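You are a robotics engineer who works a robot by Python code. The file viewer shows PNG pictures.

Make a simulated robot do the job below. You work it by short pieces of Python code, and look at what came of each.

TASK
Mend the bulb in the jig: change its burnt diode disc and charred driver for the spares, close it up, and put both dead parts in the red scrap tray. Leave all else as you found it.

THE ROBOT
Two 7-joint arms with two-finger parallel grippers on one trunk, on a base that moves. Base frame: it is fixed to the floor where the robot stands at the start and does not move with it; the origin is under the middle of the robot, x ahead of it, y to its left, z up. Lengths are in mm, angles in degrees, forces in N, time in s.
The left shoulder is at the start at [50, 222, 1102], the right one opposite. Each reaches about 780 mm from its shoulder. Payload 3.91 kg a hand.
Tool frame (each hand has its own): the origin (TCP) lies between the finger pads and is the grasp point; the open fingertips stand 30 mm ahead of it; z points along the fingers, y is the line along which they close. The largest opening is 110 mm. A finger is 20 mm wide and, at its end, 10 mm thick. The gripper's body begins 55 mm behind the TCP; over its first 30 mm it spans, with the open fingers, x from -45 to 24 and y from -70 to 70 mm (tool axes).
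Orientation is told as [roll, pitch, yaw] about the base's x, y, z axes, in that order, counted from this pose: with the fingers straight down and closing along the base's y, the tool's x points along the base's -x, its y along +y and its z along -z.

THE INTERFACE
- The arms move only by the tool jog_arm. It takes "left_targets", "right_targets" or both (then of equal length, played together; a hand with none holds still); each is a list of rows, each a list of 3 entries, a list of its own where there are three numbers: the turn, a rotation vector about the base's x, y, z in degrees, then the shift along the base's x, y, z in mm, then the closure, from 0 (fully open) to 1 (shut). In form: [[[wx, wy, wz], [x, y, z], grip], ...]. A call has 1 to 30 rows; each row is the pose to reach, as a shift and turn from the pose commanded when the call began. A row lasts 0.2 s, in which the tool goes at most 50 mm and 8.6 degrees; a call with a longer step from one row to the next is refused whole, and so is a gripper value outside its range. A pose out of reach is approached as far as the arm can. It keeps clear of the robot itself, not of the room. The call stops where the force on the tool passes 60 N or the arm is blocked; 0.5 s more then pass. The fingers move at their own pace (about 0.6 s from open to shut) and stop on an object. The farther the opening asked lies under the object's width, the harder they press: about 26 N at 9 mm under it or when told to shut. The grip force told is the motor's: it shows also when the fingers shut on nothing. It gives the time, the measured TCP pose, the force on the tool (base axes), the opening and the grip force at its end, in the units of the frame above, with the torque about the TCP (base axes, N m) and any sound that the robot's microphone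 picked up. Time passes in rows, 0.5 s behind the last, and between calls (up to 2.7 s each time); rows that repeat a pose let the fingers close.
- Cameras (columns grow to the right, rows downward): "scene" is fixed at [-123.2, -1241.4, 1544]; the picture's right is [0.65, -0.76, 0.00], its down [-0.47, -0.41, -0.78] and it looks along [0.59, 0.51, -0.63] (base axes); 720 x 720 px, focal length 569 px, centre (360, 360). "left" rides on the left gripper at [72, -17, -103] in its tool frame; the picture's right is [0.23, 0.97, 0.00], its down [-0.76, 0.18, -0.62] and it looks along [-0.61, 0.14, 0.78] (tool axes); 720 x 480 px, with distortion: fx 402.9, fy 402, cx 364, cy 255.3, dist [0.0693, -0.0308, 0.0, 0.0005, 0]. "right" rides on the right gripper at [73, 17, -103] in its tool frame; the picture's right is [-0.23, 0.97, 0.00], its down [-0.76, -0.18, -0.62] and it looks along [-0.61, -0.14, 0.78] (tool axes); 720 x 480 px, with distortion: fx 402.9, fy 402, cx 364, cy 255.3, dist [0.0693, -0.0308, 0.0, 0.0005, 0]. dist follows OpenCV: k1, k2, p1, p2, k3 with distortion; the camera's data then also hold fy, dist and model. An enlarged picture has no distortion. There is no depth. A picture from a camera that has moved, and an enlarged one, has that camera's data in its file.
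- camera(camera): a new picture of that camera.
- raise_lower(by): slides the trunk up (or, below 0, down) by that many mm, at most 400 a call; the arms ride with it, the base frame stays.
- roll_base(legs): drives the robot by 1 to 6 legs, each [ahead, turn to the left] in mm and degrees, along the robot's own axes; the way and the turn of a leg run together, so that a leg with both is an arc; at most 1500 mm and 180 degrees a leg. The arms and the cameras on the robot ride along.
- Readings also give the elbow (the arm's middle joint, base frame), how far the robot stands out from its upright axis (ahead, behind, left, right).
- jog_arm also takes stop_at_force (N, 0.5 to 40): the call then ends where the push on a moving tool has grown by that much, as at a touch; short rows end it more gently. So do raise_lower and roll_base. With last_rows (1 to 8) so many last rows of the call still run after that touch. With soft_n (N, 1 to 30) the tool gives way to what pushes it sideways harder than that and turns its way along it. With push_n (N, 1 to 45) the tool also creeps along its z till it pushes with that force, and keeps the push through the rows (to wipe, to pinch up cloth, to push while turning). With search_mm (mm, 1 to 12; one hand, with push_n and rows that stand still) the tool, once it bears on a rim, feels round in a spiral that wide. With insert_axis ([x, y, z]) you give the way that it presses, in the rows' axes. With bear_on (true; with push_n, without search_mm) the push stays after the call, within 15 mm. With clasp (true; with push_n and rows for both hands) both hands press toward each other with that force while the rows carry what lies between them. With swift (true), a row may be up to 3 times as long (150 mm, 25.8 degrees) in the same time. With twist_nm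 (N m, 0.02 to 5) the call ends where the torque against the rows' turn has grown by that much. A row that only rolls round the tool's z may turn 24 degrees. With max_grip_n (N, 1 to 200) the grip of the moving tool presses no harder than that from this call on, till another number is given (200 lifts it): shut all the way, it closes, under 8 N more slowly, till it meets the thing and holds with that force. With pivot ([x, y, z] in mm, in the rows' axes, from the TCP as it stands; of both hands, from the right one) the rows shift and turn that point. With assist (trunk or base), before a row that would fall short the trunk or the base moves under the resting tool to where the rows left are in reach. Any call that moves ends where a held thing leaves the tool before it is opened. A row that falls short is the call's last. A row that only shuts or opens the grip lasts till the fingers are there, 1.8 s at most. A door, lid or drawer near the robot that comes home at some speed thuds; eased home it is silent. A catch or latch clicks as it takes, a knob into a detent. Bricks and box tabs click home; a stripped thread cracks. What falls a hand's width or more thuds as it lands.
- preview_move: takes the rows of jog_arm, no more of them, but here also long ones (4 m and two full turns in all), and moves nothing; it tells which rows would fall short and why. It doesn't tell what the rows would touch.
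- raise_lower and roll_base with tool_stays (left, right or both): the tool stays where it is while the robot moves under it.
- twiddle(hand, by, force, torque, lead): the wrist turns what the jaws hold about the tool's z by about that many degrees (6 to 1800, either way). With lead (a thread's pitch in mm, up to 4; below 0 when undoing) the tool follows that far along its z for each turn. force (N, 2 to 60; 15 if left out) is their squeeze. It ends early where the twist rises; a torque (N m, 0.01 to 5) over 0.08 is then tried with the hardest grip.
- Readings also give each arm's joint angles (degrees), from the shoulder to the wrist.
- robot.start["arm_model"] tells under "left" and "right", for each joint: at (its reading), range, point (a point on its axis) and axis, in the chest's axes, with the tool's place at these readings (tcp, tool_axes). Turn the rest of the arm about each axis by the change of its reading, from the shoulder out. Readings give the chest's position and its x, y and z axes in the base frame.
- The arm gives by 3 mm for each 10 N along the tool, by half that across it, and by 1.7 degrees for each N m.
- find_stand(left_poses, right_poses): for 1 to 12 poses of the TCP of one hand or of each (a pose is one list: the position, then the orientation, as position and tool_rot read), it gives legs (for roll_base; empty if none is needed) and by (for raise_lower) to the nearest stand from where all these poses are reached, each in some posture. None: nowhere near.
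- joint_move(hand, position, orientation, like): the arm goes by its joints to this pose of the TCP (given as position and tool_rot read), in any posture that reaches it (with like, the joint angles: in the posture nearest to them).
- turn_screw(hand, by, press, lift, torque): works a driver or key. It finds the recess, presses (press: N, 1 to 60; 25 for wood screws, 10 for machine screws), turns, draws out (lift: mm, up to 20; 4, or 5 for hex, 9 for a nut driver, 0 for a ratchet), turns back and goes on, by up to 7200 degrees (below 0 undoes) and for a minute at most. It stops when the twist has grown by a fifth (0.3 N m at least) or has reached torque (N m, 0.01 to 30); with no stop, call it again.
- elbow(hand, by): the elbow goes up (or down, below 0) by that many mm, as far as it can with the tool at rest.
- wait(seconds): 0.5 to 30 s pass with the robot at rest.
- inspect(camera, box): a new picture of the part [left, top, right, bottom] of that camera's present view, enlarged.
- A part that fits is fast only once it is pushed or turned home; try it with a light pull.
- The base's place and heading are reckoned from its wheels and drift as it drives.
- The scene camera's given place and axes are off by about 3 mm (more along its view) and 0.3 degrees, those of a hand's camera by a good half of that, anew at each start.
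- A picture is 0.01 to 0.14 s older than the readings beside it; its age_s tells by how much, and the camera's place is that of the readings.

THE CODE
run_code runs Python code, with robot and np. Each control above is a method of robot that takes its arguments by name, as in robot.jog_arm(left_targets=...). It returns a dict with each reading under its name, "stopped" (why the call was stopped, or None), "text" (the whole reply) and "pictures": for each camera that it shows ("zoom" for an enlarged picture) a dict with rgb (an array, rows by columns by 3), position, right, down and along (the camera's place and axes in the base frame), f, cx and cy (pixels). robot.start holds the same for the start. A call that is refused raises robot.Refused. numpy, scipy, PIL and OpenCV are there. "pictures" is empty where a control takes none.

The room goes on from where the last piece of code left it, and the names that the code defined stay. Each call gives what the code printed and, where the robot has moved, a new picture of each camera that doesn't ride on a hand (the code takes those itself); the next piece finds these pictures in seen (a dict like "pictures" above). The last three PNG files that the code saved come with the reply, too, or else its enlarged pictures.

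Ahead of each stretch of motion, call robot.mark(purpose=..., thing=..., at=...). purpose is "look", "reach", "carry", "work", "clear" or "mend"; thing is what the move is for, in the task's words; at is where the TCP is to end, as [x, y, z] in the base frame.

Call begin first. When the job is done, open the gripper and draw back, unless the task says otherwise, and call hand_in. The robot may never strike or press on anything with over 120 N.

Request:
begin()

```text
The code runs in /workdir/runs/start0.
time: 0.0
left_position: [400.0, -48.2, 1077.8]
left_tool_rot: [0.0, 0.0, -0.1]
left_ft_force: [-0.1, 0.3, 0.2]
left_moment: [0.0, 0.0, -0.02]
left_width: 109.8
left_grasp_force: 0.0
left_joint angles: [106.9, 3.9, -79.2, 80.7, -74.8, 104.1, -99.8]
left_elbow: [335.9, 222.1, 1192.5]
right_position: [57.6, -570.7, 1027.9]
right_tool_rot: [0.0, 0.1, -0.1]
right_ft_force: [0.7, 0.6, 0.1]
right_moment: [-0.01, -0.02, 0.05]
right_width: 109.9
right_grasp_force: 0.0
right_joint angles: [122.1, 26.6, 71.6, 110.3, 62.4, 82.7, 40.2]
right_elbow: [264.8, -371.1, 1243.1]
trunk travel left (down, up): [-344.0, 138.0]
robot x, y, heading: [1.7, 0.1, -0.1]
stands out: [446.0, 293.0, 293.0, 641.0]
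chest position: [0.8, 0.1, 1101.4]
chest axes: [[1.0, 0.0, 0.0], [0.0, 1.0, 0.0], [0.0, 0.0, 1.0]]
at 0 s; pictures: scene
```

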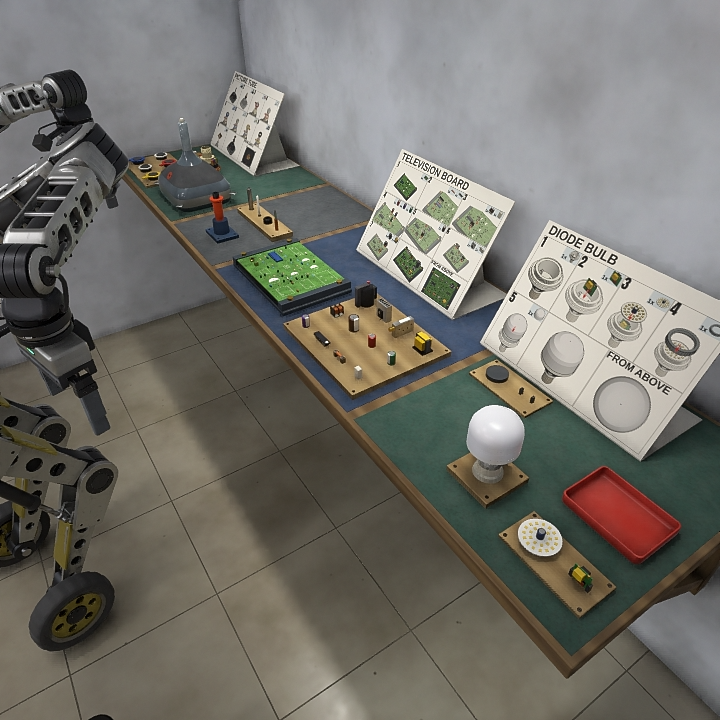

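```python
from PIL import Image
import os
print(os.getcwd())
def save(p,name):
    Image.fromarray(p['rgb']).save(name)
def zoom(cam,box,name):
    r=robot.inspect(camera=cam,box=box)
    p=r['pictures']['zoom']; save(p,name); return p
z1=zoom('scene',[480,210,720,450],'a.png')
z2=zoom('scene',[430,340,590,520],'b.png')
z3=zoom('scene',[490,490,630,630],'c.png')
print({k:(v if k!='rgb' else v.shape) for k,v in z1.items()})
print(robot.start.keys())
print(robot.start['arm_model'])
```

```text
/workdir/runs/start0
{'position': array([ -123.2, -1241.4,  1544. ]), 'right': array([ 0.6523, -0.758 ,  0.    ]), 'down': array([-0.4742, -0.4081, -0.7801]), 'along': array([ 0.5913,  0.5089, -0.6256]), 'f': 1707.4, 'cx': -360.0, 'cy': 450.0, 'age_s': 0.057, 'rgb': (720, 720, 3)}
dict_keys(['stopped', 'text', 'time', 'left_position', 'left_tool_rot', 'left_ft_force', 'left_moment', 'left_width', 'left_grasp_force', 'left_joint angles', 'left_elbow', 'right_position', 'right_tool_rot', 'right_ft_force', 'right_moment', 'right_width', 'right_grasp_force', 'right_joint angles', 'right_elbow', 'trunk travel left (down, up)', 'robot x, y, heading', 'stands out', 'chest position', 'chest axes', 'pictures', 'arm_model'])
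{'left': {'at': [106.94, 3.94, -79.23, 80.65, -74.77, 104.05, -99.79], 'range': [[-66.0, 170.0], [-23.0, 147.0], [-147.0, 147.0], [2.0, 144.0], [-164.0, 164.0], [-115.0, 115.0], [-172.0, 172.0]], 'point': [[50.0, 157.8, 0.0], [50.0, 222.2, 0.0], [135.2, 228.4, 25.9], [334.2, 223.1, 90.5], [368.2, 139.5, 117.9], [400.6, -47.7, 165.5], [400.5, -47.7, 110.5]], 'axis': [[0.0, -1.0, 0.0], [-0.2913, 0.0, 0.9566], [-0.9544, -0.0687, -0.2906], [0.2984, -0.1864, -0.9361], [-0.165, 0.9559, -0.2429], [0.9854, 0.17, -0.0004], [0.0004, 0.0002, 1.0]], 'slides': [False, False, False, False, False, False, False], 'tcp': [400.5, -47.7, -24.5], 'tool_axes': [[-1.0, 0.0, 0.0004], [0.0, 1.0, -0.0002], [-0.0004, -0.0002, -1.0]]}, 'right': {'at': [122.11, 26.62, 71.63, 110.26, 62.38, 82.74, 40.24], 'range': [[-66.0, 170.0], [-23.0, 147.0], [-147.0, 147.0], [2.0, 144.0], [-164.0, 164.0], [-115.0, 115.0], [-172.0, 172.0]], 'point': [[50.0, -157.8, 0.0], [50.0, -222.2, 0.0], [117.6, -262.2, 42.4], [264.8, -372.6, 142.2], [205.6, -445.9, 139.8], [57.3, -571.4, 115.1], [57.3, -571.4, 60.1]], 'axis': [[0.0, -1.0, 0.0], [0.5315, 0.0, -0.847], [0.7573, -0.4481, 0.4752], [0.3849, -0.2817, -0.8789], [-0.7573, -0.6408, -0.1262], [0.6459, -0.7634, 0.0], [0.0, -0.0001, -1.0]], 'slides': [False, False, False, False, False, False, False], 'tcp': [57.3, -571.4, -74.9], 'tool_axes': [[-1.0, 0.0, 0.0], [0.0, 1.0, -0.0001], [0.0, -0.0001, -1.0]]}}
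at 0 s; pictures: a.png, b.png, c.png
```

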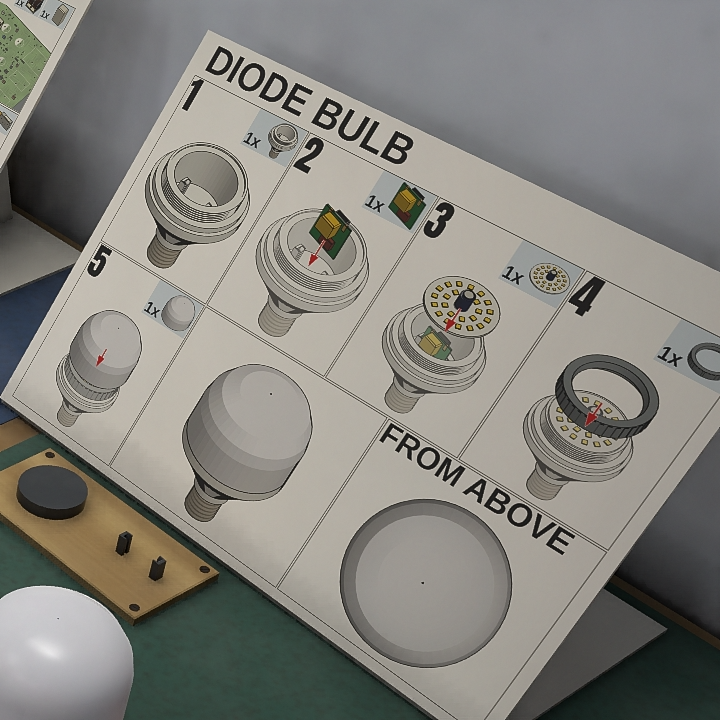

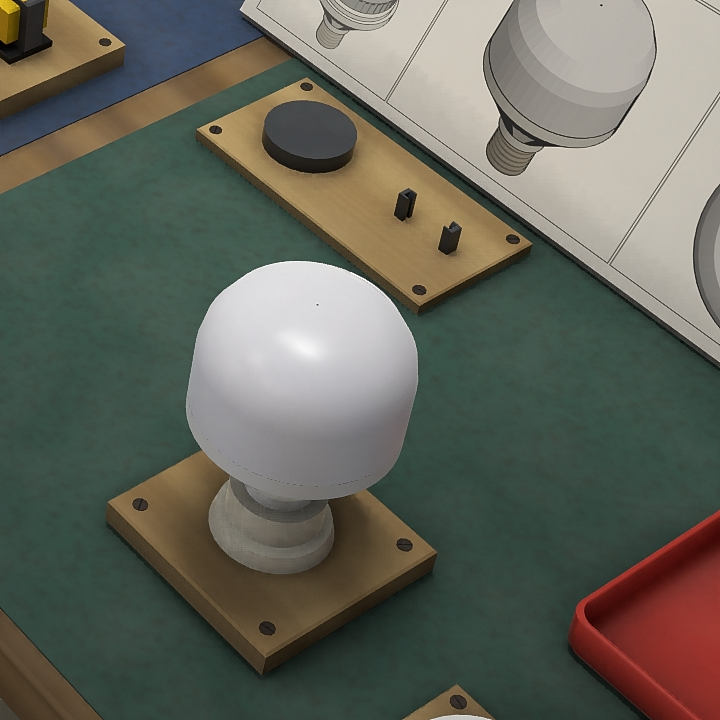

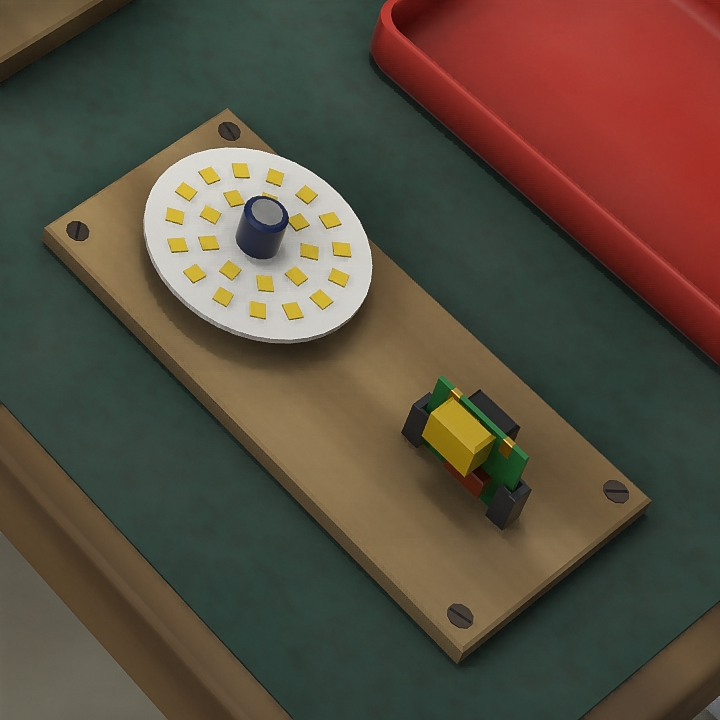

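```python
z1=zoom('scene',[520,245,620,345],'a.png')
z2=zoom('scene',[600,285,710,395],'b.png')
z3=zoom('scene',[490,295,590,395],'c.png')
```

```text
at 0 s; pictures: a.png, b.png, c.png
```

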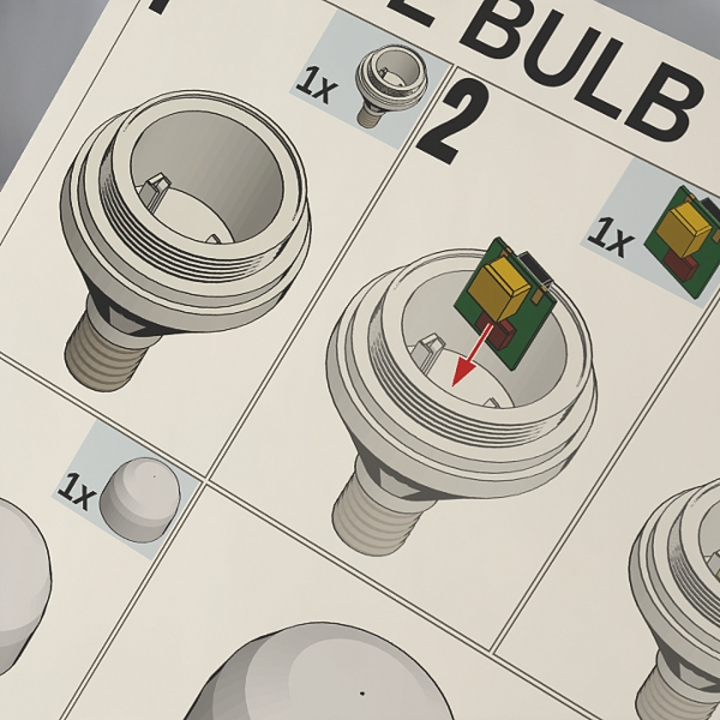

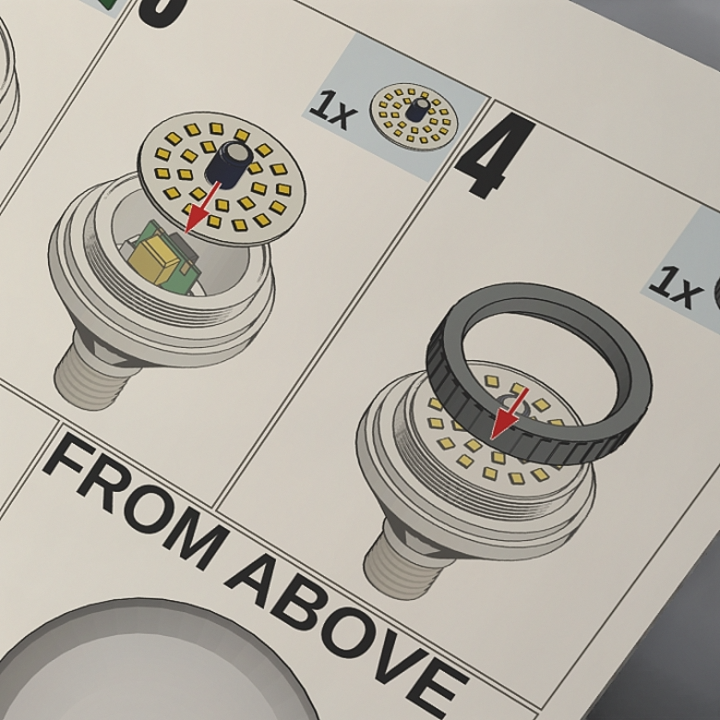

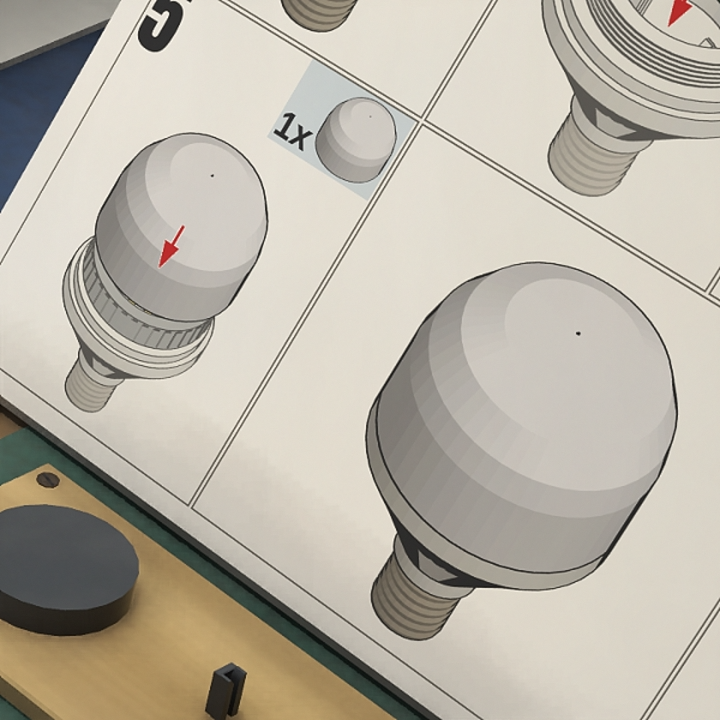

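```python
def cam(c,name=None):
    r=robot.camera(camera=c); p=r['pictures'][c]
    if name: save(p,name)
    return p
pr0=cam('right','a.png'); pl0=cam('left','b.png'); ps0=cam('scene','c.png')
for p in (pr0,pl0,ps0): print({k:(v if k!='rgb' else v.shape) for k,v in p.items()})
```

```text
{'position': array([ -14.8, -554.1, 1131.1]), 'right': array([ 2.277e-01,  9.737e-01, -2.000e-04]), 'down': array([ 0.7616, -0.178 ,  0.6231]), 'along': array([ 0.6067, -0.1421, -0.7822]), 'f': 402.9, 'cx': 364.0, 'cy': 255.3, 'fy': 402.0, 'dist': array([ 0.0693, -0.0308,  0.    ,  0.0005,  0.    ]), 'model': 'radial', 'age_s': 0.038, 'rgb': (480, 720, 3)}
{'position': array([ 327.6,  -64.3, 1182. ]), 'right': array([-2.269e-01,  9.739e-01, -9.000e-04]), 'down': array([0.7621, 0.1782, 0.6225]), 'along': array([ 0.6064,  0.1406, -0.7826]), 'f': 402.9, 'cx': 364.0, 'cy': 255.3, 'fy': 402.0, 'dist': array([ 0.0693, -0.0308,  0.    ,  0.0005,  0.    ]), 'model': 'radial', 'age_s': 0.034, 'rgb': (480, 720, 3)}
{'position': array([ -123.2, -1241.4,  1544. ]), 'right': array([ 0.6523, -0.758 ,  0.    ]), 'down': array([-0.4742, -0.4081, -0.7801]), 'along': array([ 0.5913,  0.5089, -0.6256]), 'f': 569.1, 'cx': 360.0, 'cy': 360.0, 'age_s': 0.057, 'rgb': (720, 720, 3)}
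at 0 s; pictures: a.png, b.png, c.png
```

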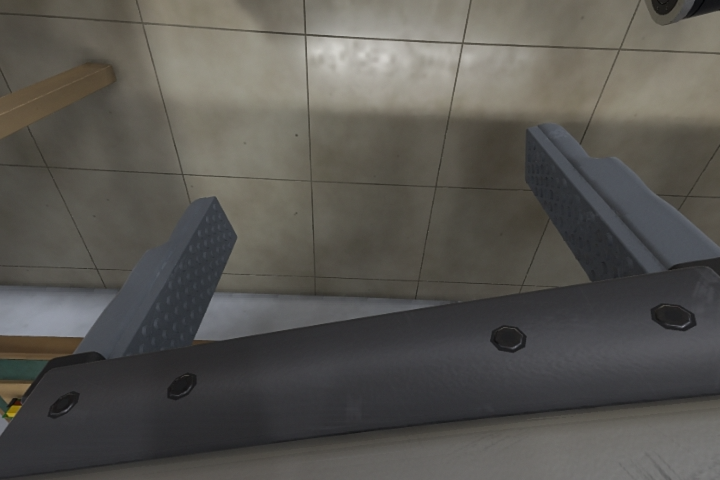

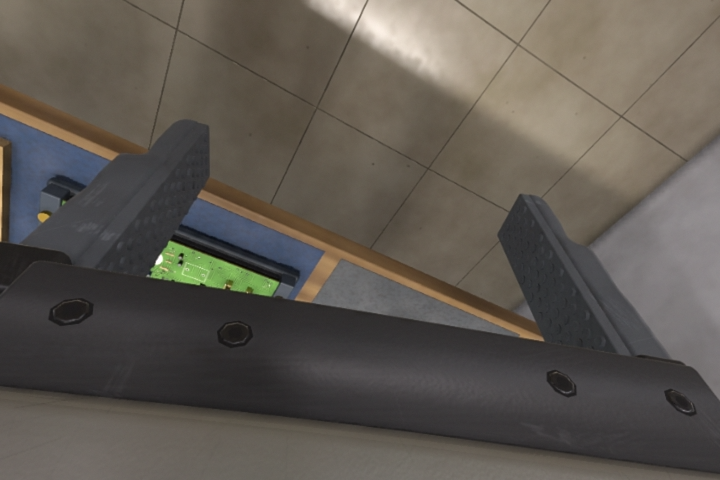

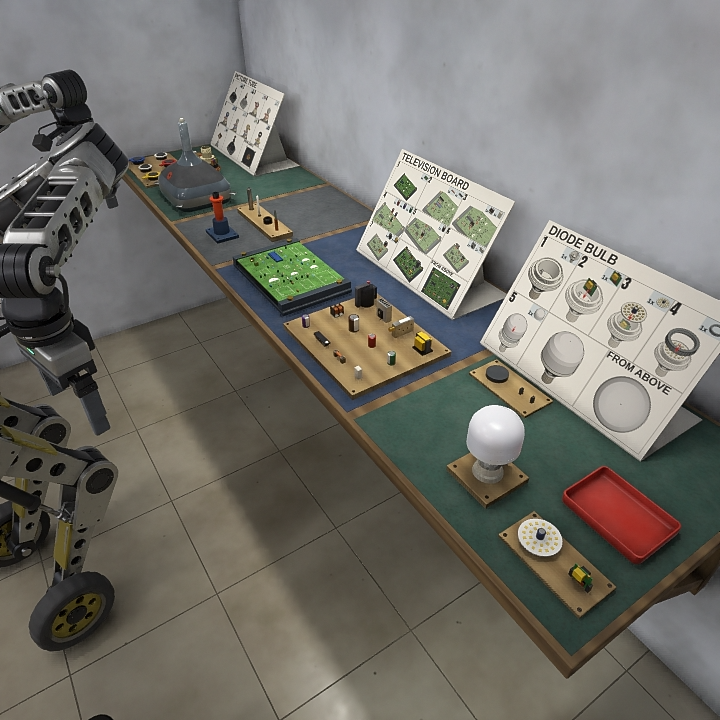

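```python
import cv2
def ray(p,u,v):
    if 'dist' in p and p['dist'] is not None and np.any(p['dist']):
        K=np.array([[p['f'],0,p['cx']],[0,p.get('fy',p['f']),p['cy']],[0,0,1]])
        x,y=cv2.undistortPoints(np.array([[[u,v]]],float),K,np.array(p['dist'],float))[0,0]
    else:
        x=(u-p['cx'])/p['f']; y=(v-p['cy'])/p.get('fy',p['f'])
    d=x*np.array(p['right'])+y*np.array(p['down'])+np.array(p['along'])
    return np.array(p['position'],float), d/np.linalg.norm(d)
def onz(p,u,v,z):
    o,d=ray(p,u,v); return o+d*(z-o[2])/d[2]
def proj(p,P):
    P=np.atleast_2d(np.array(P,float))-p['position']
    x=P@p['right']/(P@p['along']); y=P@p['down']/(P@p['along'])
    if 'dist' in p and p['dist'] is not None and np.any(p['dist']):
        k1,k2,p1,p2,k3=p['dist']; r2=x*x+y*y; s=1+k1*r2+k2*r2*r2+k3*r2**3
        x,y=x*s+2*p1*x*y+p2*(r2+2*x*x), y*s+p1*(r2+2*y*y)+2*p2*x*y
    return np.squeeze(np.stack([p['cx']+p['f']*x,p['cy']+p.get('fy',p['f'])*y],-1))
def tri(*obs):
    A=np.zeros((3,3)); b=np.zeros(3); rs=[ray(*o) for o in obs]
    for o,d in rs:
        M=np.eye(3)-np.outer(d,d); A+=M; b+=M@o
    P=np.linalg.solve(A,b)
    return P,[float(np.linalg.norm(np.cross(P-o,d))) for o,d in rs]
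np.set_printoptions(precision=2,suppress=True)
za=zoom('scene',[190,240,270,320],'a.png')
zb=zoom('left',[260,210,380,330],'b.png')
zc=zoom('right',[0,320,120,440],'c.png')
print(zb['rgb'].shape, zc['rgb'].shape)
```

```text
(482, 720, 3) (482, 720, 3)
at 0 s; pictures: a.png, b.png, c.png
```

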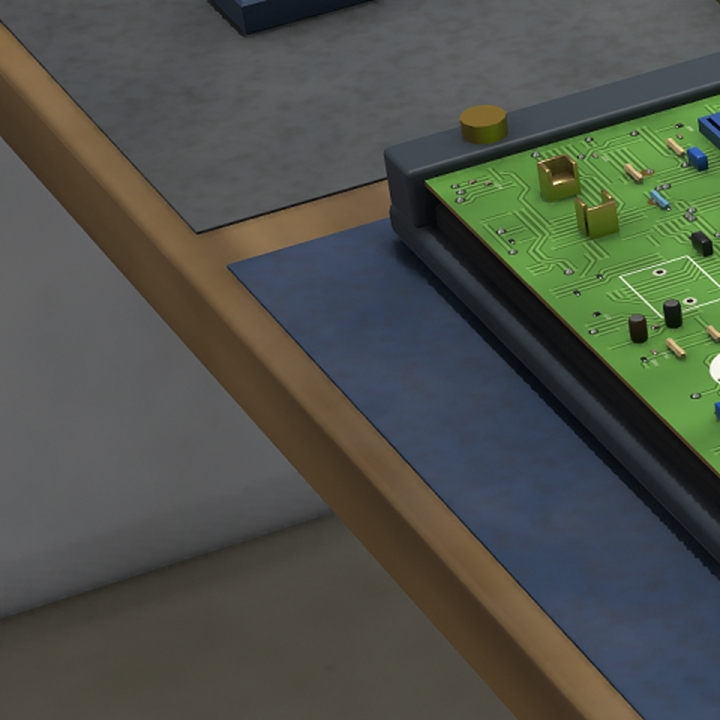

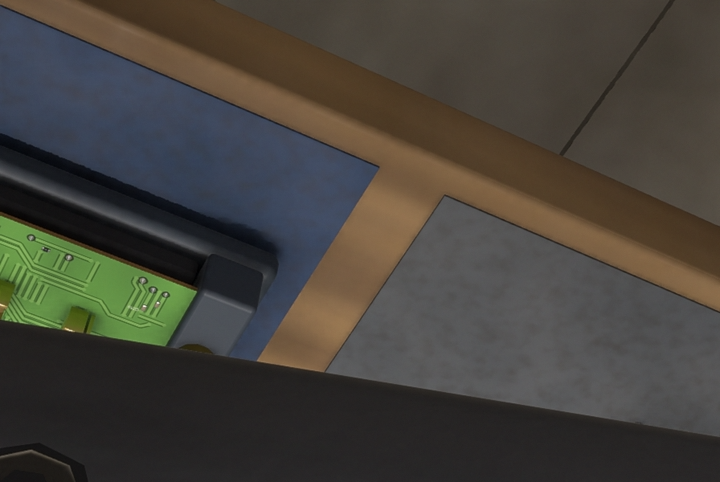

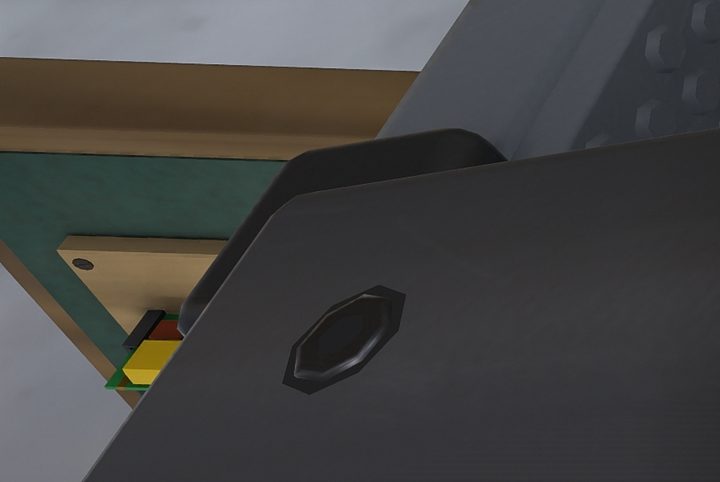

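```python
print(tri((za,228,266),(zb,379,166)))
print(tri((za,197,233),(zb,445,195)))
zsp=zoom('scene',[490,490,630,630],'c.png')
print('screw',tri((zsp,460,615),(zc,83,264)))
zj=zoom('scene',[430,340,590,520],'b.png')
```

```text
(array([661.54, -40.4 , 757.87]), [0.11903150768186506, 0.11903150768195532])
(array([668.41, -16.63, 757.88]), [0.12430113589170601, 0.12430113589180218])
screw (array([  386.96, -1211.11,   766.68]), [0.16988791270243384, 0.16988791270234654])
at 0 s; pictures: c.png, b.png
```

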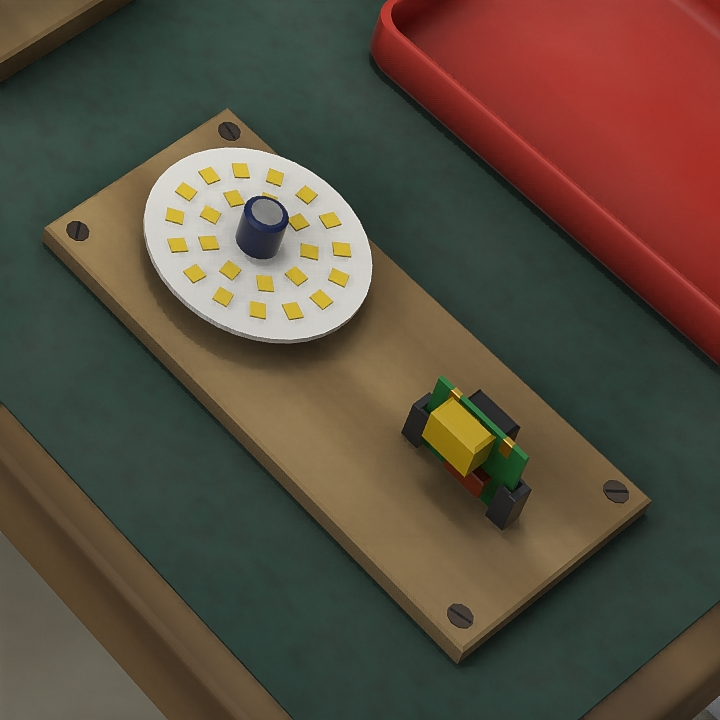

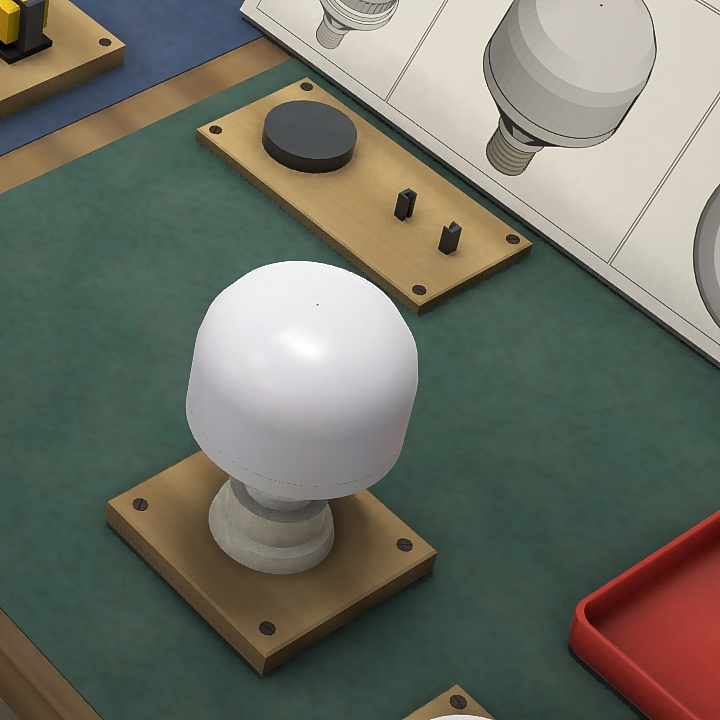

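```python
ZT=758
def height(p,top,botP):
    # height at which ray through top passes closest to vertical through botP
    o,d=ray(p,*top); t=((botP[:2]-o[:2])@d[:2])/(d[:2]@d[:2]); P=o+t*d
    return P, np.linalg.norm(P[:2]-botP[:2])
b=onz(zj,264,675,ZT); print('jig corner',b,height(zj,(265,655),b))
b=onz(zsp,458,664,ZT); print('spare corner',b,height(zsp,(463,652),b))
for n,uv in dict(a=(140,504),b=(267,628),c=(404,545)).items(): print('jig screw',n,onz(zj,*uv,770))
J=(onz(zj,140,504,770)+onz(zj,404,545,770))/2; print('J',J, height(zj,(317.5,304),J))
for uv in [(77,231),(229,131),(615,491),(460,615)]: print('spare screw',onz(zsp,*uv,766))
for uv in [(216,130),(306,87),(513,239),(419,290)]: print('rest screw',onz(zj,*uv,766))
for uv in [(563,494),(604,465),(682,525),(641,563)]: print('tray',onz(ps0,*uv,778))
for uv in [(355,419),(571,655),(720,531),(496,353),(482,343),(641,461),(703,418)]: print('mat/card',onz(ps0,*uv,ZT))
print('dome width', [height(zj,uv,J) for uv in [(187,402),(417,385),(300,487),(298,499)]])
```

```text
jig corner [  456.5  -1019.26   758.  ] (array([  456.02, -1017.99,   770.78]), np.float64(1.3569800726594383))
spare corner [  378.87 -1216.28   758.  ] (array([  378.86, -1216.1 ,   764.38]), np.float64(0.17940458884539776))
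jig screw a [ 491.13 -933.79  770.  ]
jig screw b [  469.09 -1011.25   770.  ]
jig screw c [  546.3  -1033.22   770.  ]
J [ 518.72 -983.5   770.  ] (array([ 518.68, -983.4 ,  903.97]), np.float64(0.11466762282851153))
spare screw [  426.76 -1070.23   766.  ]
spare screw [  490.69 -1088.38   766.  ]
spare screw [  450.73 -1229.07   766.  ]
spare screw [  387.21 -1211.12   766.  ]
rest screw [ 738.09 -820.03  766.  ]
rest screw [ 801.34 -837.71  766.  ]
rest screw [ 762.16 -978.65  766.  ]
rest screw [ 698.1  -960.52  766.  ]
tray [  551.03 -1106.59   778.  ]
tray [  656.69 -1133.28   778.  ]
tray [  616.82 -1275.84   778.  ]
tray [  507.52 -1250.67   778.  ]
mat/card [ 473.59 -714.88  758.  ]
mat/card [  325.01 -1228.95   758.  ]
mat/card [  664.12 -1326.6    758.  ]
mat/card [ 837.62 -816.79  758.  ]
mat/card [ 849.42 -773.43  758.  ]
mat/card [  729.85 -1177.41   758.  ]
mat/card [  920.32 -1229.74   758.  ]
dome width [(array([ 499.7 , -943.71,  835.01]), np.float64(44.10871448719509)), (array([  532.6 , -1025.73,   875.29]), np.float64(44.4458853224952)), (array([ 521.83, -991.54,  797.7 ]), np.float64(8.611885823580758)), (array([ 521.92, -991.79,  790.08]), np.float64(8.88149441945246))]
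at 0 s; pictures: none, as the robot has not moved
```

```python
th=np.radians(-15.8); U=np.array([np.cos(th),np.sin(th),0]); V=np.array([-np.sin(th),np.cos(th),0])
def uvz(P): P=np.array(P); return np.array([P@U,P@V,P[2]])
def xyz(u,v,z): return u*U+v*V+np.array([0,0,z])
for z in (0,200,450,700): print('dark thing',onz(ps0,100,717,z),uvz(onz(ps0,100,717,z)))
print('bench leg',onz(pr0,100,72,0),uvz(onz(pr0,100,72,0)))
print('wall',uvz(onz(pr0,300,296,0)))
print('wheel',onz(ps0,72,612,100), 'knee',[onz(ps0,97,478,z) for z in (300,400,500)])
print('J',uvz(J))
zoom('scene',[40,600,160,720],'a.png'); zoom('scene',[0,60,360,660],'b.png'); zoom('scene',[540,520,720,720],'c.png')
```

```text
dark thing [-128.99 -411.63   -0.  ] [ -12.04 -431.2    -0.  ]
dark thing [-128.24 -519.11  200.  ] [  17.95 -534.42  200.  ]
dark thing [-127.3  -653.47  450.  ] [  55.44 -663.44  450.  ]
dark thing [-126.36 -787.82  700.  ] [  92.92 -792.46  700.  ]
bench leg [  118.39 -1284.41     0.  ] [  463.64 -1203.65     0.  ]
wall [1251.16 -735.71    0.  ]
wheel [ -47.04 -182.92  100.  ] knee [array([179.41, -17.58, 300.  ]), array([ 155.08, -115.95,  400.  ]), array([ 130.76, -214.33,  500.  ])]
J [ 766.91 -805.11  770.  ]
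at 0 s; pictures: a.png, b.png, c.png
```

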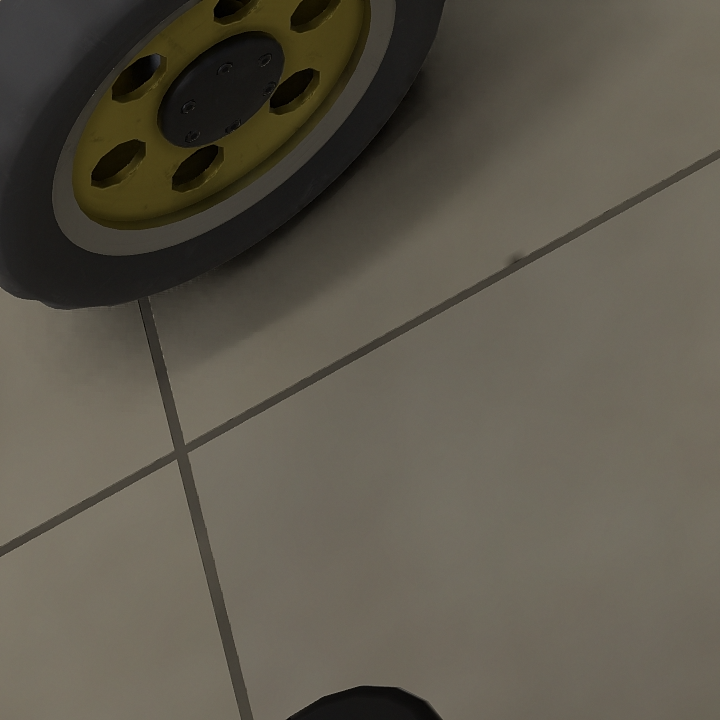

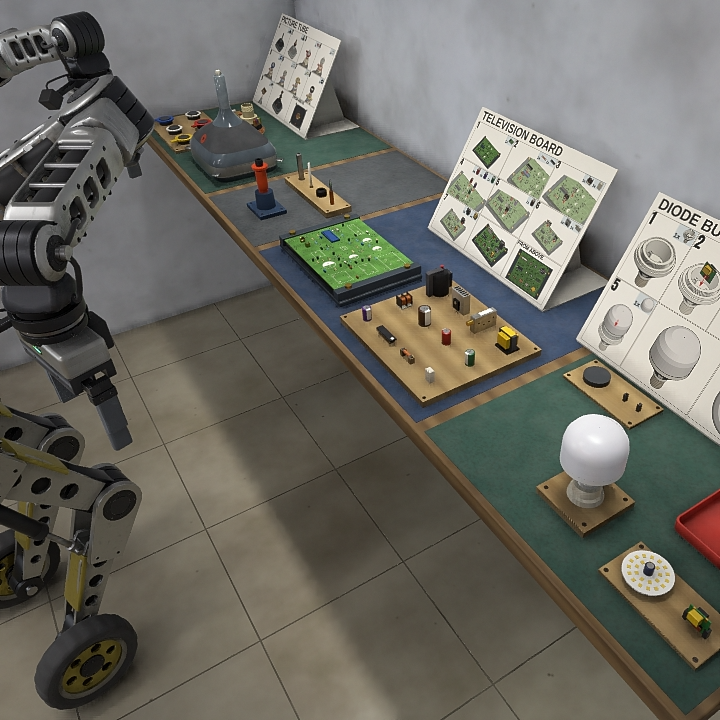

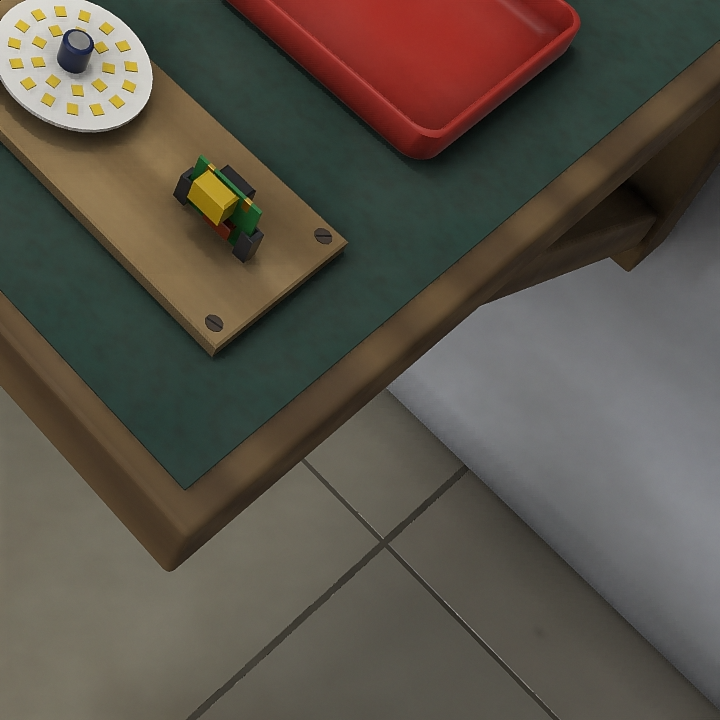

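```python
zd=zoom('scene',[75,670,125,720],'a.png')
im=np.clip(zd['rgb'].astype(float)*3,0,255).astype(np.uint8); Image.fromarray(im).save('a.png')
zl=zoom('right',[0,0,240,160],'b.png')
zl2=zoom('right',[480,0,720,160],'c.png')
```

```text
at 0 s; pictures: a.png, b.png, c.png
```

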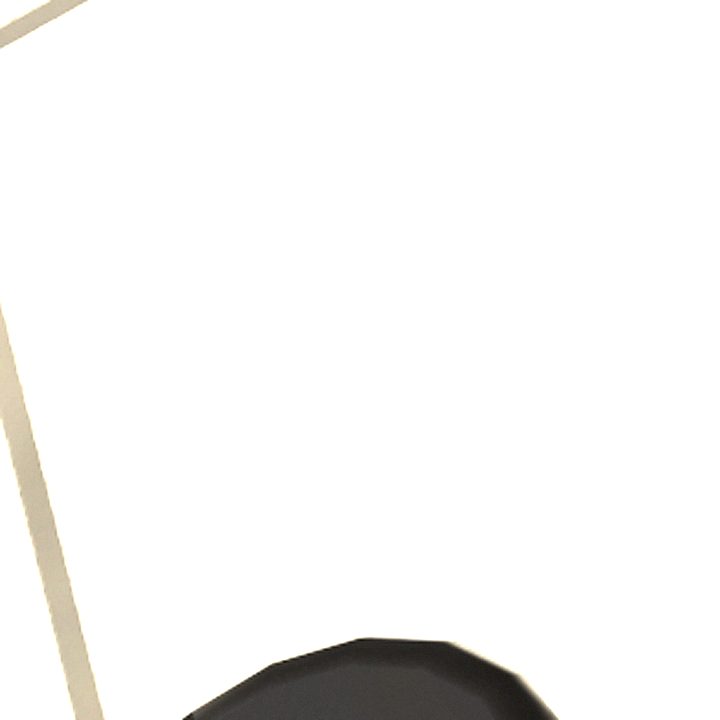

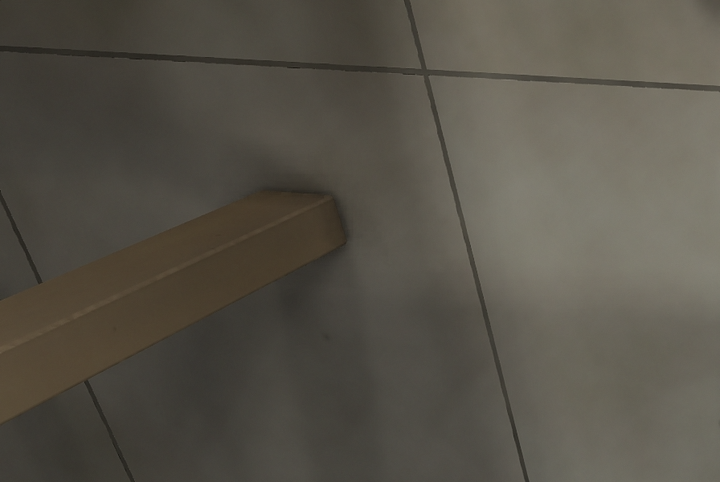

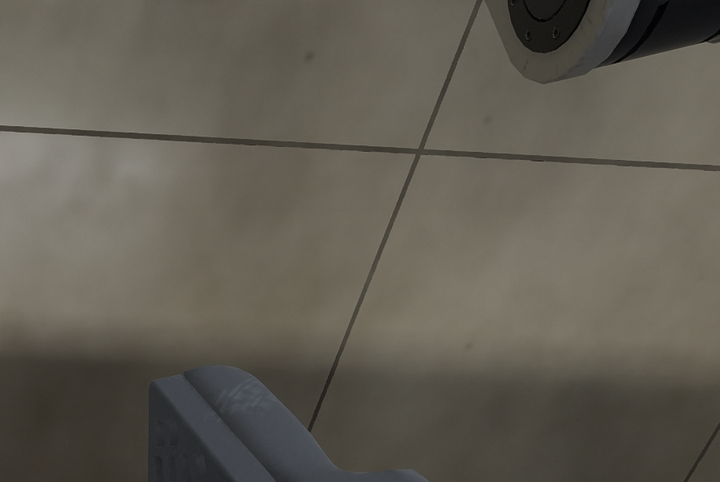

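```python
from scipy.spatial.transform import Rotation as Rot, Slerp
R0=np.diag([-1.,1,-1])
def RPY(r,p,y): return Rot.from_euler('xyz',[r,p,y],degrees=True)
last=robot.start
cmd={h:dict(p=np.array(last[h+'_position'],float),R=RPY(0,0,0),g=0.0) for h in('left','right')}
def sync(h,r=None):
    r=r or last
    cmd[h]['p']=np.array(r[h+'_position'],float); cmd[h]['R']=RPY(*r[h+'_tool_rot'])
def show(r,hs=('left','right')):
    print('t',r.get('time'),'stopped:',r['stopped'])
    for h in hs:
        print(' ',h,r[h+'_position'],r[h+'_tool_rot'],'F',r[h+'_ft_force'],'M',r[h+'_moment'],'w',r[h+'_width'],'gf',r[h+'_grasp_force'],'q',r[h+'_joint angles'])
    known=('time','left_','right_','trunk','robot x','stands','chest')
    for l in r['text'].split('\n'):
        if l.strip() and not l.startswith(known): print('  >',l)
def path(h,wps,step=40,dstep=7.5,n=None,ease=True,blend=0):
    # wps: list of (pos,R,grip); None keeps the one before
    P=[cmd[h]['p']];Rs=[cmd[h]['R']];G=[cmd[h]['g']]
    for p,R,g in wps:
        P.append(P[-1] if p is None else np.array(p,float)); Rs.append(Rs[-1] if R is None else R); G.append(G[-1] if g is None else g)
    s=[0]
    for i in range(1,len(P)):
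        s.append(s[-1]+max(np.linalg.norm(P[i]-P[i-1])/step,np.degrees((Rs[i]*Rs[i-1].inv()).magnitude())/dstep,1e-3))
    s=np.array(s);P=np.array(P)
    if n is None: n=max(1,int(np.ceil(s[-1]+(1 if ease and s[-1]>1.5 else 0))))
    w=np.ones(n)
    if ease and n>2: w[0]=w[-1]=0.5
    t=np.minimum(np.cumsum(w)/w.sum()*s[-1],s[-1])
    sl=Slerp(s,Rot.concatenate(Rs))
    f=lambda tt:np.array([np.interp(tt,s,P[:,k]) for k in range(3)])
    out=[]
    for tt in t:
        b=min(blend,tt,s[-1]-tt)
        p=np.mean([f(tt+d) for d in np.linspace(-b,b,9)],0)
        out.append((p,sl(tt),float(np.interp(tt,s,G))))
    return out
def rows(h,poses):
    c=cmd[h]
    return [[np.degrees((R*c['R'].inv()).as_rotvec()).round(3).tolist(),(p-c['p']).round(3).tolist(),round(float(g),4)] for p,R,g in poses]
def play(quiet=False,left=None,right=None,**kw):
    global last
    a={}
    ps=dict(left=left,right=right); ps={h:list(v) for h,v in ps.items() if v}
    n=max(len(v) for v in ps.values())
    for h,v in ps.items():
        v+= [v[-1]]*(n-len(v)); a[h+'_targets']=rows(h,v)
    r=robot.jog_arm(**a,**kw); last=r
    for h,v in ps.items():
        cmd[h]=dict(p=v[-1][0].copy(),R=v[-1][1],g=v[-1][2])
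        if r['stopped']: sync(h,r)
    if not quiet: show(r,tuple(ps))
    return r
def preview(h,poses):
    r=robot.preview_move(**{h+'_targets':rows(h,poses)}); print(r['text'][:900]); return r
pp=path('right',[((70,-500,1070),Rot.from_rotvec(np.radians([-10,36,0])),0)])
preview('right',pp)
robot.mark(purpose='look',thing='floor on the way to the jig',at=[70,-500,1070])
r=play(right=pp)
print(r['pictures'].keys())
pr1=cam('right','a.png')
```

```text
every row is in reach
t 1.7 stopped: None
  right [70.2, -501.2, 1070.1] [-11.7, 35.8, -3.9] F [-0.1, 0.4, 0.0] M [0.03, -0.03, 0.05] w 109.9 gf 0.1 q [94.5, 1.7, 66.1, 125.4, 51.5, 74.9, 49.2]
  > right joints allow a turn about the tool's z of: [140.0, -300.0]
dict_keys([])
at 2 s; pictures: scene, a.png
```

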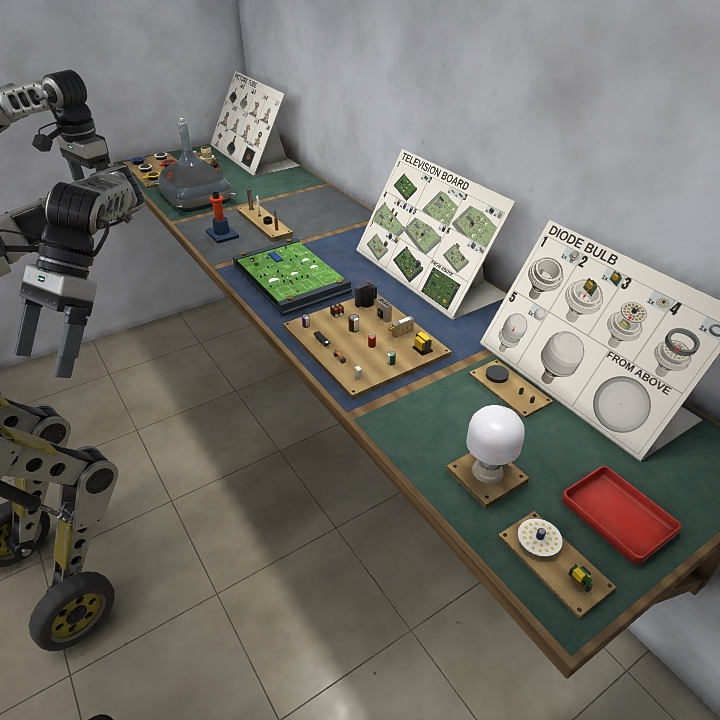

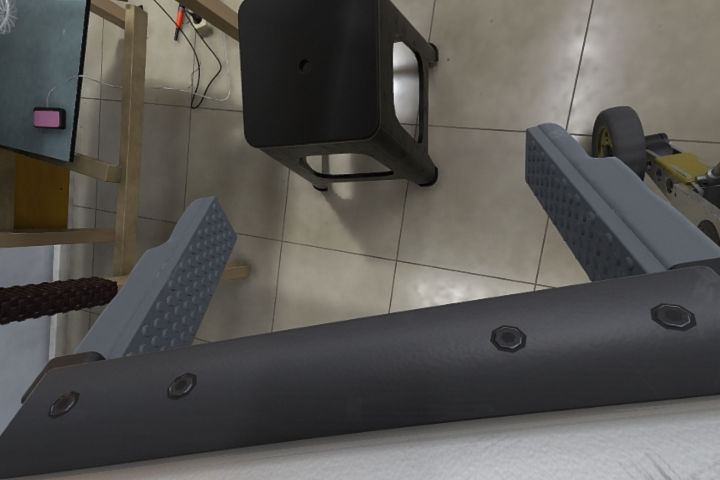

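```python
for n,uv in dict(f1=(428,176),f2=(320,186),f3=(430,52),leg=(243,271)).items():
    P=onz(pr1,*uv,5); print(n,P,uvz(P))
for z in (450,600,650,750):
    print(z,[uvz(onz(pr1,*uv,z))[:2] for uv in [(380,137),(246,147),(305,66)]])
for z in (300,500,700,800): print('brown',z,uvz(onz(pr1,110,292,z)),uvz(onz(pr1,0,305,z)),'table corner',uvz(onz(pr1,72,163,z)))
zoom('right',[0,150,330,370],'b.png'); zoom('right',[200,0,500,200],'c.png')
print(last['stands out'],last['robot x, y, heading'])
```

```text
f1 [ -87.94 -611.4     5.  ] [  81.86 -612.24    5.  ]
f2 [-116.06 -949.07    5.  ] [ 146.74 -944.82    5.  ]
f3 [-424.74 -564.8     5.  ] [-254.91 -659.11    5.  ]
leg [  120.79 -1270.42     5.  ] [  462.13 -1189.54     5.  ]
450 [array([  61.59, -642.17]), array([ 103.82, -923.5 ]), array([ -57.94, -809.31])]
600 [array([  87.99, -598.78]), array([ 121.69, -823.32]), array([  -7.42, -732.18])]
650 [array([  96.79, -584.31]), array([ 127.65, -789.93]), array([   9.42, -706.47])]
750 [array([ 114.38, -555.38]), array([ 139.56, -723.15]), array([  43.1 , -655.05])]
brown 300 [  526.51 -1415.2    300.  ] [  645.15 -1834.59   300.  ] table corner [  180.98 -1572.03   300.  ]
brown 500 [  451.69 -1193.96   500.  ] [  543.77 -1519.44   500.  ] table corner [  183.53 -1315.68   500.  ]
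brown 700 [ 376.88 -972.73  700.  ] [  442.38 -1204.3    700.  ] table corner [  186.09 -1059.32   700.  ]
brown 800 [ 339.47 -862.11  800.  ] [  391.69 -1046.73   800.  ] table corner [ 187.36 -931.15  800.  ]
[445.0, 293.0, 293.0, 571.0] [1.7, 0.1, -0.1]
at 2 s; pictures: b.png, c.png
```

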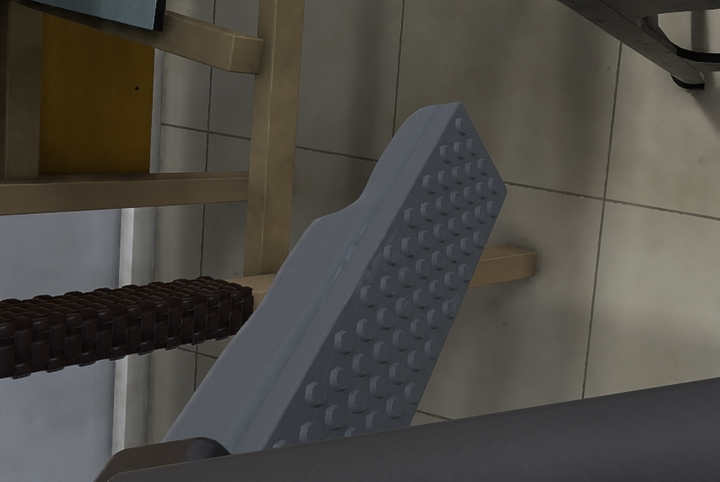

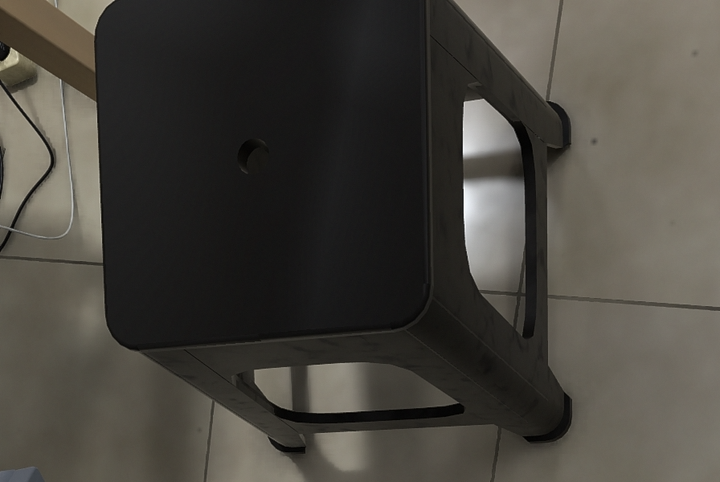

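```python
from scipy.optimize import least_squares
AM=robot.start['arm_model']
def fk(h,q):
    m=AM[h]; R=np.eye(3); t=np.zeros(3); pts=[]
    for i in range(7):
        a=np.array(m['axis'][i]); a/=np.linalg.norm(a); p=np.array(m['point'][i])
        pts.append(R@p+t)
        Ri=Rot.from_rotvec(a*np.radians(q[i]-m['at'][i])).as_matrix()
        t=R@(p-Ri@p)+t; R=R@Ri
    return R@np.array(m['tcp'])+t, R@np.array(m['tool_axes']).T, np.array(pts)
print(fk('right',last['right_joint angles'])[0]+last['chest position'],last['right_position'])
def ik(h,p,yaw,q0,ez=None):
    Rt=RPY(0,0,yaw).as_matrix()@R0; rg=np.array(AM[h]['range'])
    def f(q):
        t,R,pts=fk(h,q)
        e=[*(t-p),*(200*Rot.from_matrix(R@Rt.T).as_rotvec()),*(0.002*(q-q0))]
        if ez is not None: e.append(0.05*(pts[3][2]-ez))
        return e
    s=least_squares(f,np.clip(q0,rg[:,0]+1,rg[:,1]-1),bounds=(rg[:,0],rg[:,1]))
    return s.x.round(0), round(float(np.linalg.norm(s.fun[:6])),1), fk(h,s.x)[2][3].round(0)
def torob(u,v,z,st=(430,-540,-12),zc=1101.4):
    a=np.radians(st[2]); d=np.array([u-st[0],v-st[1]])
    return np.array([d@[np.cos(a),np.sin(a)],d@[-np.sin(a),np.cos(a)],z-zc])
q0=np.array([90,50,-90,100,-80,90,100.])
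for nm,P in dict(ready=(620,-990,1000),jig=(767,-805,860),ring=(770,-680,790),drv=(742,-1035,810),tray=(889,-984,800)).items():
    for yaw in (102,192,282):
        print(nm,torob(*P).round(0),yaw,*ik('right',torob(*P),yaw,q0*[1,1,1,1,1,1,(200-yaw)/100],ez=30))
for z in (872,980): print('left',*ik('left',torob(767,-805,z),0,np.array(AM['left']['at'])))
```

```text
[  70.43 -500.81 1069.01] [70.2, -501.2, 1070.1]
ready [ 279. -401. -101.] 102 [ 63. 100. -46. 125. -76. 101. 106.] 0.0 [  22. -518.   30.]
ready [ 279. -401. -101.] 192 [ 63. 100. -46. 126. -76. 101.  16.] 0.0 [  22. -518.   30.]
ready [ 279. -401. -101.] 282 [ 63. 100. -46. 125. -76. 101. -74.] 0.0 [  22. -518.   30.]
jig [ 385. -189. -241.] 102 [ 100.   49. -113.  117.  -91.   74.  145.] 0.0 [ 257. -435.   30.]
jig [ 385. -189. -241.] 192 [ 100.   49. -113.  117.  -91.   74.   55.] 0.0 [ 257. -435.   30.]
jig [ 385. -189. -241.] 282 [ 100.   49. -113.  117.  -91.   74.  -35.] 0.0 [ 257. -435.   30.]
ring [ 362.  -66. -311.] 102 [  98.   20. -124.  110.  -93.   58.  166.] 0.0 [ 333. -310.   30.]
ring [ 362.  -66. -311.] 192 [  98.   20. -124.  110.  -93.   58.   76.] 0.0 [ 333. -310.   30.]
ring [ 362.  -66. -311.] 282 [  98.   20. -124.  110.  -93.   58.  -14.] 0.0 [ 333. -310.   30.]
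drv [ 408. -419. -291.] 102 [ 112.   70. -138.   96.  -85.   62.  100.] 0.0 [ 163. -497.   30.]
drv [ 408. -419. -291.] 192 [ 112.   70. -138.   96.  -85.   62.   10.] 0.0 [ 163. -497.   30.]
drv [ 408. -419. -291.] 282 [ 112.   70. -138.   96.  -85.   62.  -80.] 0.0 [ 163. -497.   30.]
tray [ 541. -339. -301.] 102 [ 100.   37. -137.   64.  -61.   59.   94.] 0.0 [ 295. -390.   30.]
tray [ 541. -339. -301.] 192 [ 100.   37. -137.   64.  -61.   59.    4.] 0.0 [ 295. -390.   30.]
tray [ 541. -339. -301.] 282 [ 100.   37. -137.   64.  -61.   59.  -86.] 0.0 [ 295. -390.   30.]
left [  88.  -22.  -96.   58.  -89.   85. -100.] 0.0 [317.  90. -12.]
left [ 100.  -23.  -87.   57.  -82.   94. -100.] 0.0 [313.  90.  46.]
at 2 s; pictures: none, as the robot has not moved
```

```python
q,e,el=ik('right',np.array([290,-370,1020-1101.4]),80,np.array([70,90,-55,125,-78,100,135.]),ez=70); print(q,e,el)
robot.mark(purpose='reach',thing='bulb in the jig',at=[290,-370,1020])
r=robot.joint_move(hand='right',position=[290,-370,1020],orientation=[0,0,80],like=q.tolist()); last=r; show(r)
print(r['stands out'],r['right_elbow'],r['chest position'])
cmd['right'].update(p=np.array([290.,-370,1020]),R=RPY(0,0,80))
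```

```text
[ 23. 104.  -6. 126. -70.  96. 134.] 0.0 [  42. -512.   70.]
Traceback (most recent call last):
  File "code12", line 4, in <module>
    r=robot.joint_move(hand='right',position=[290,-370,1020],orientation=[0,0,80],like=q.tolist()); last=r; show(r)
Refused: it found no way there; nothing moved
at 2 s; pictures: scene
```

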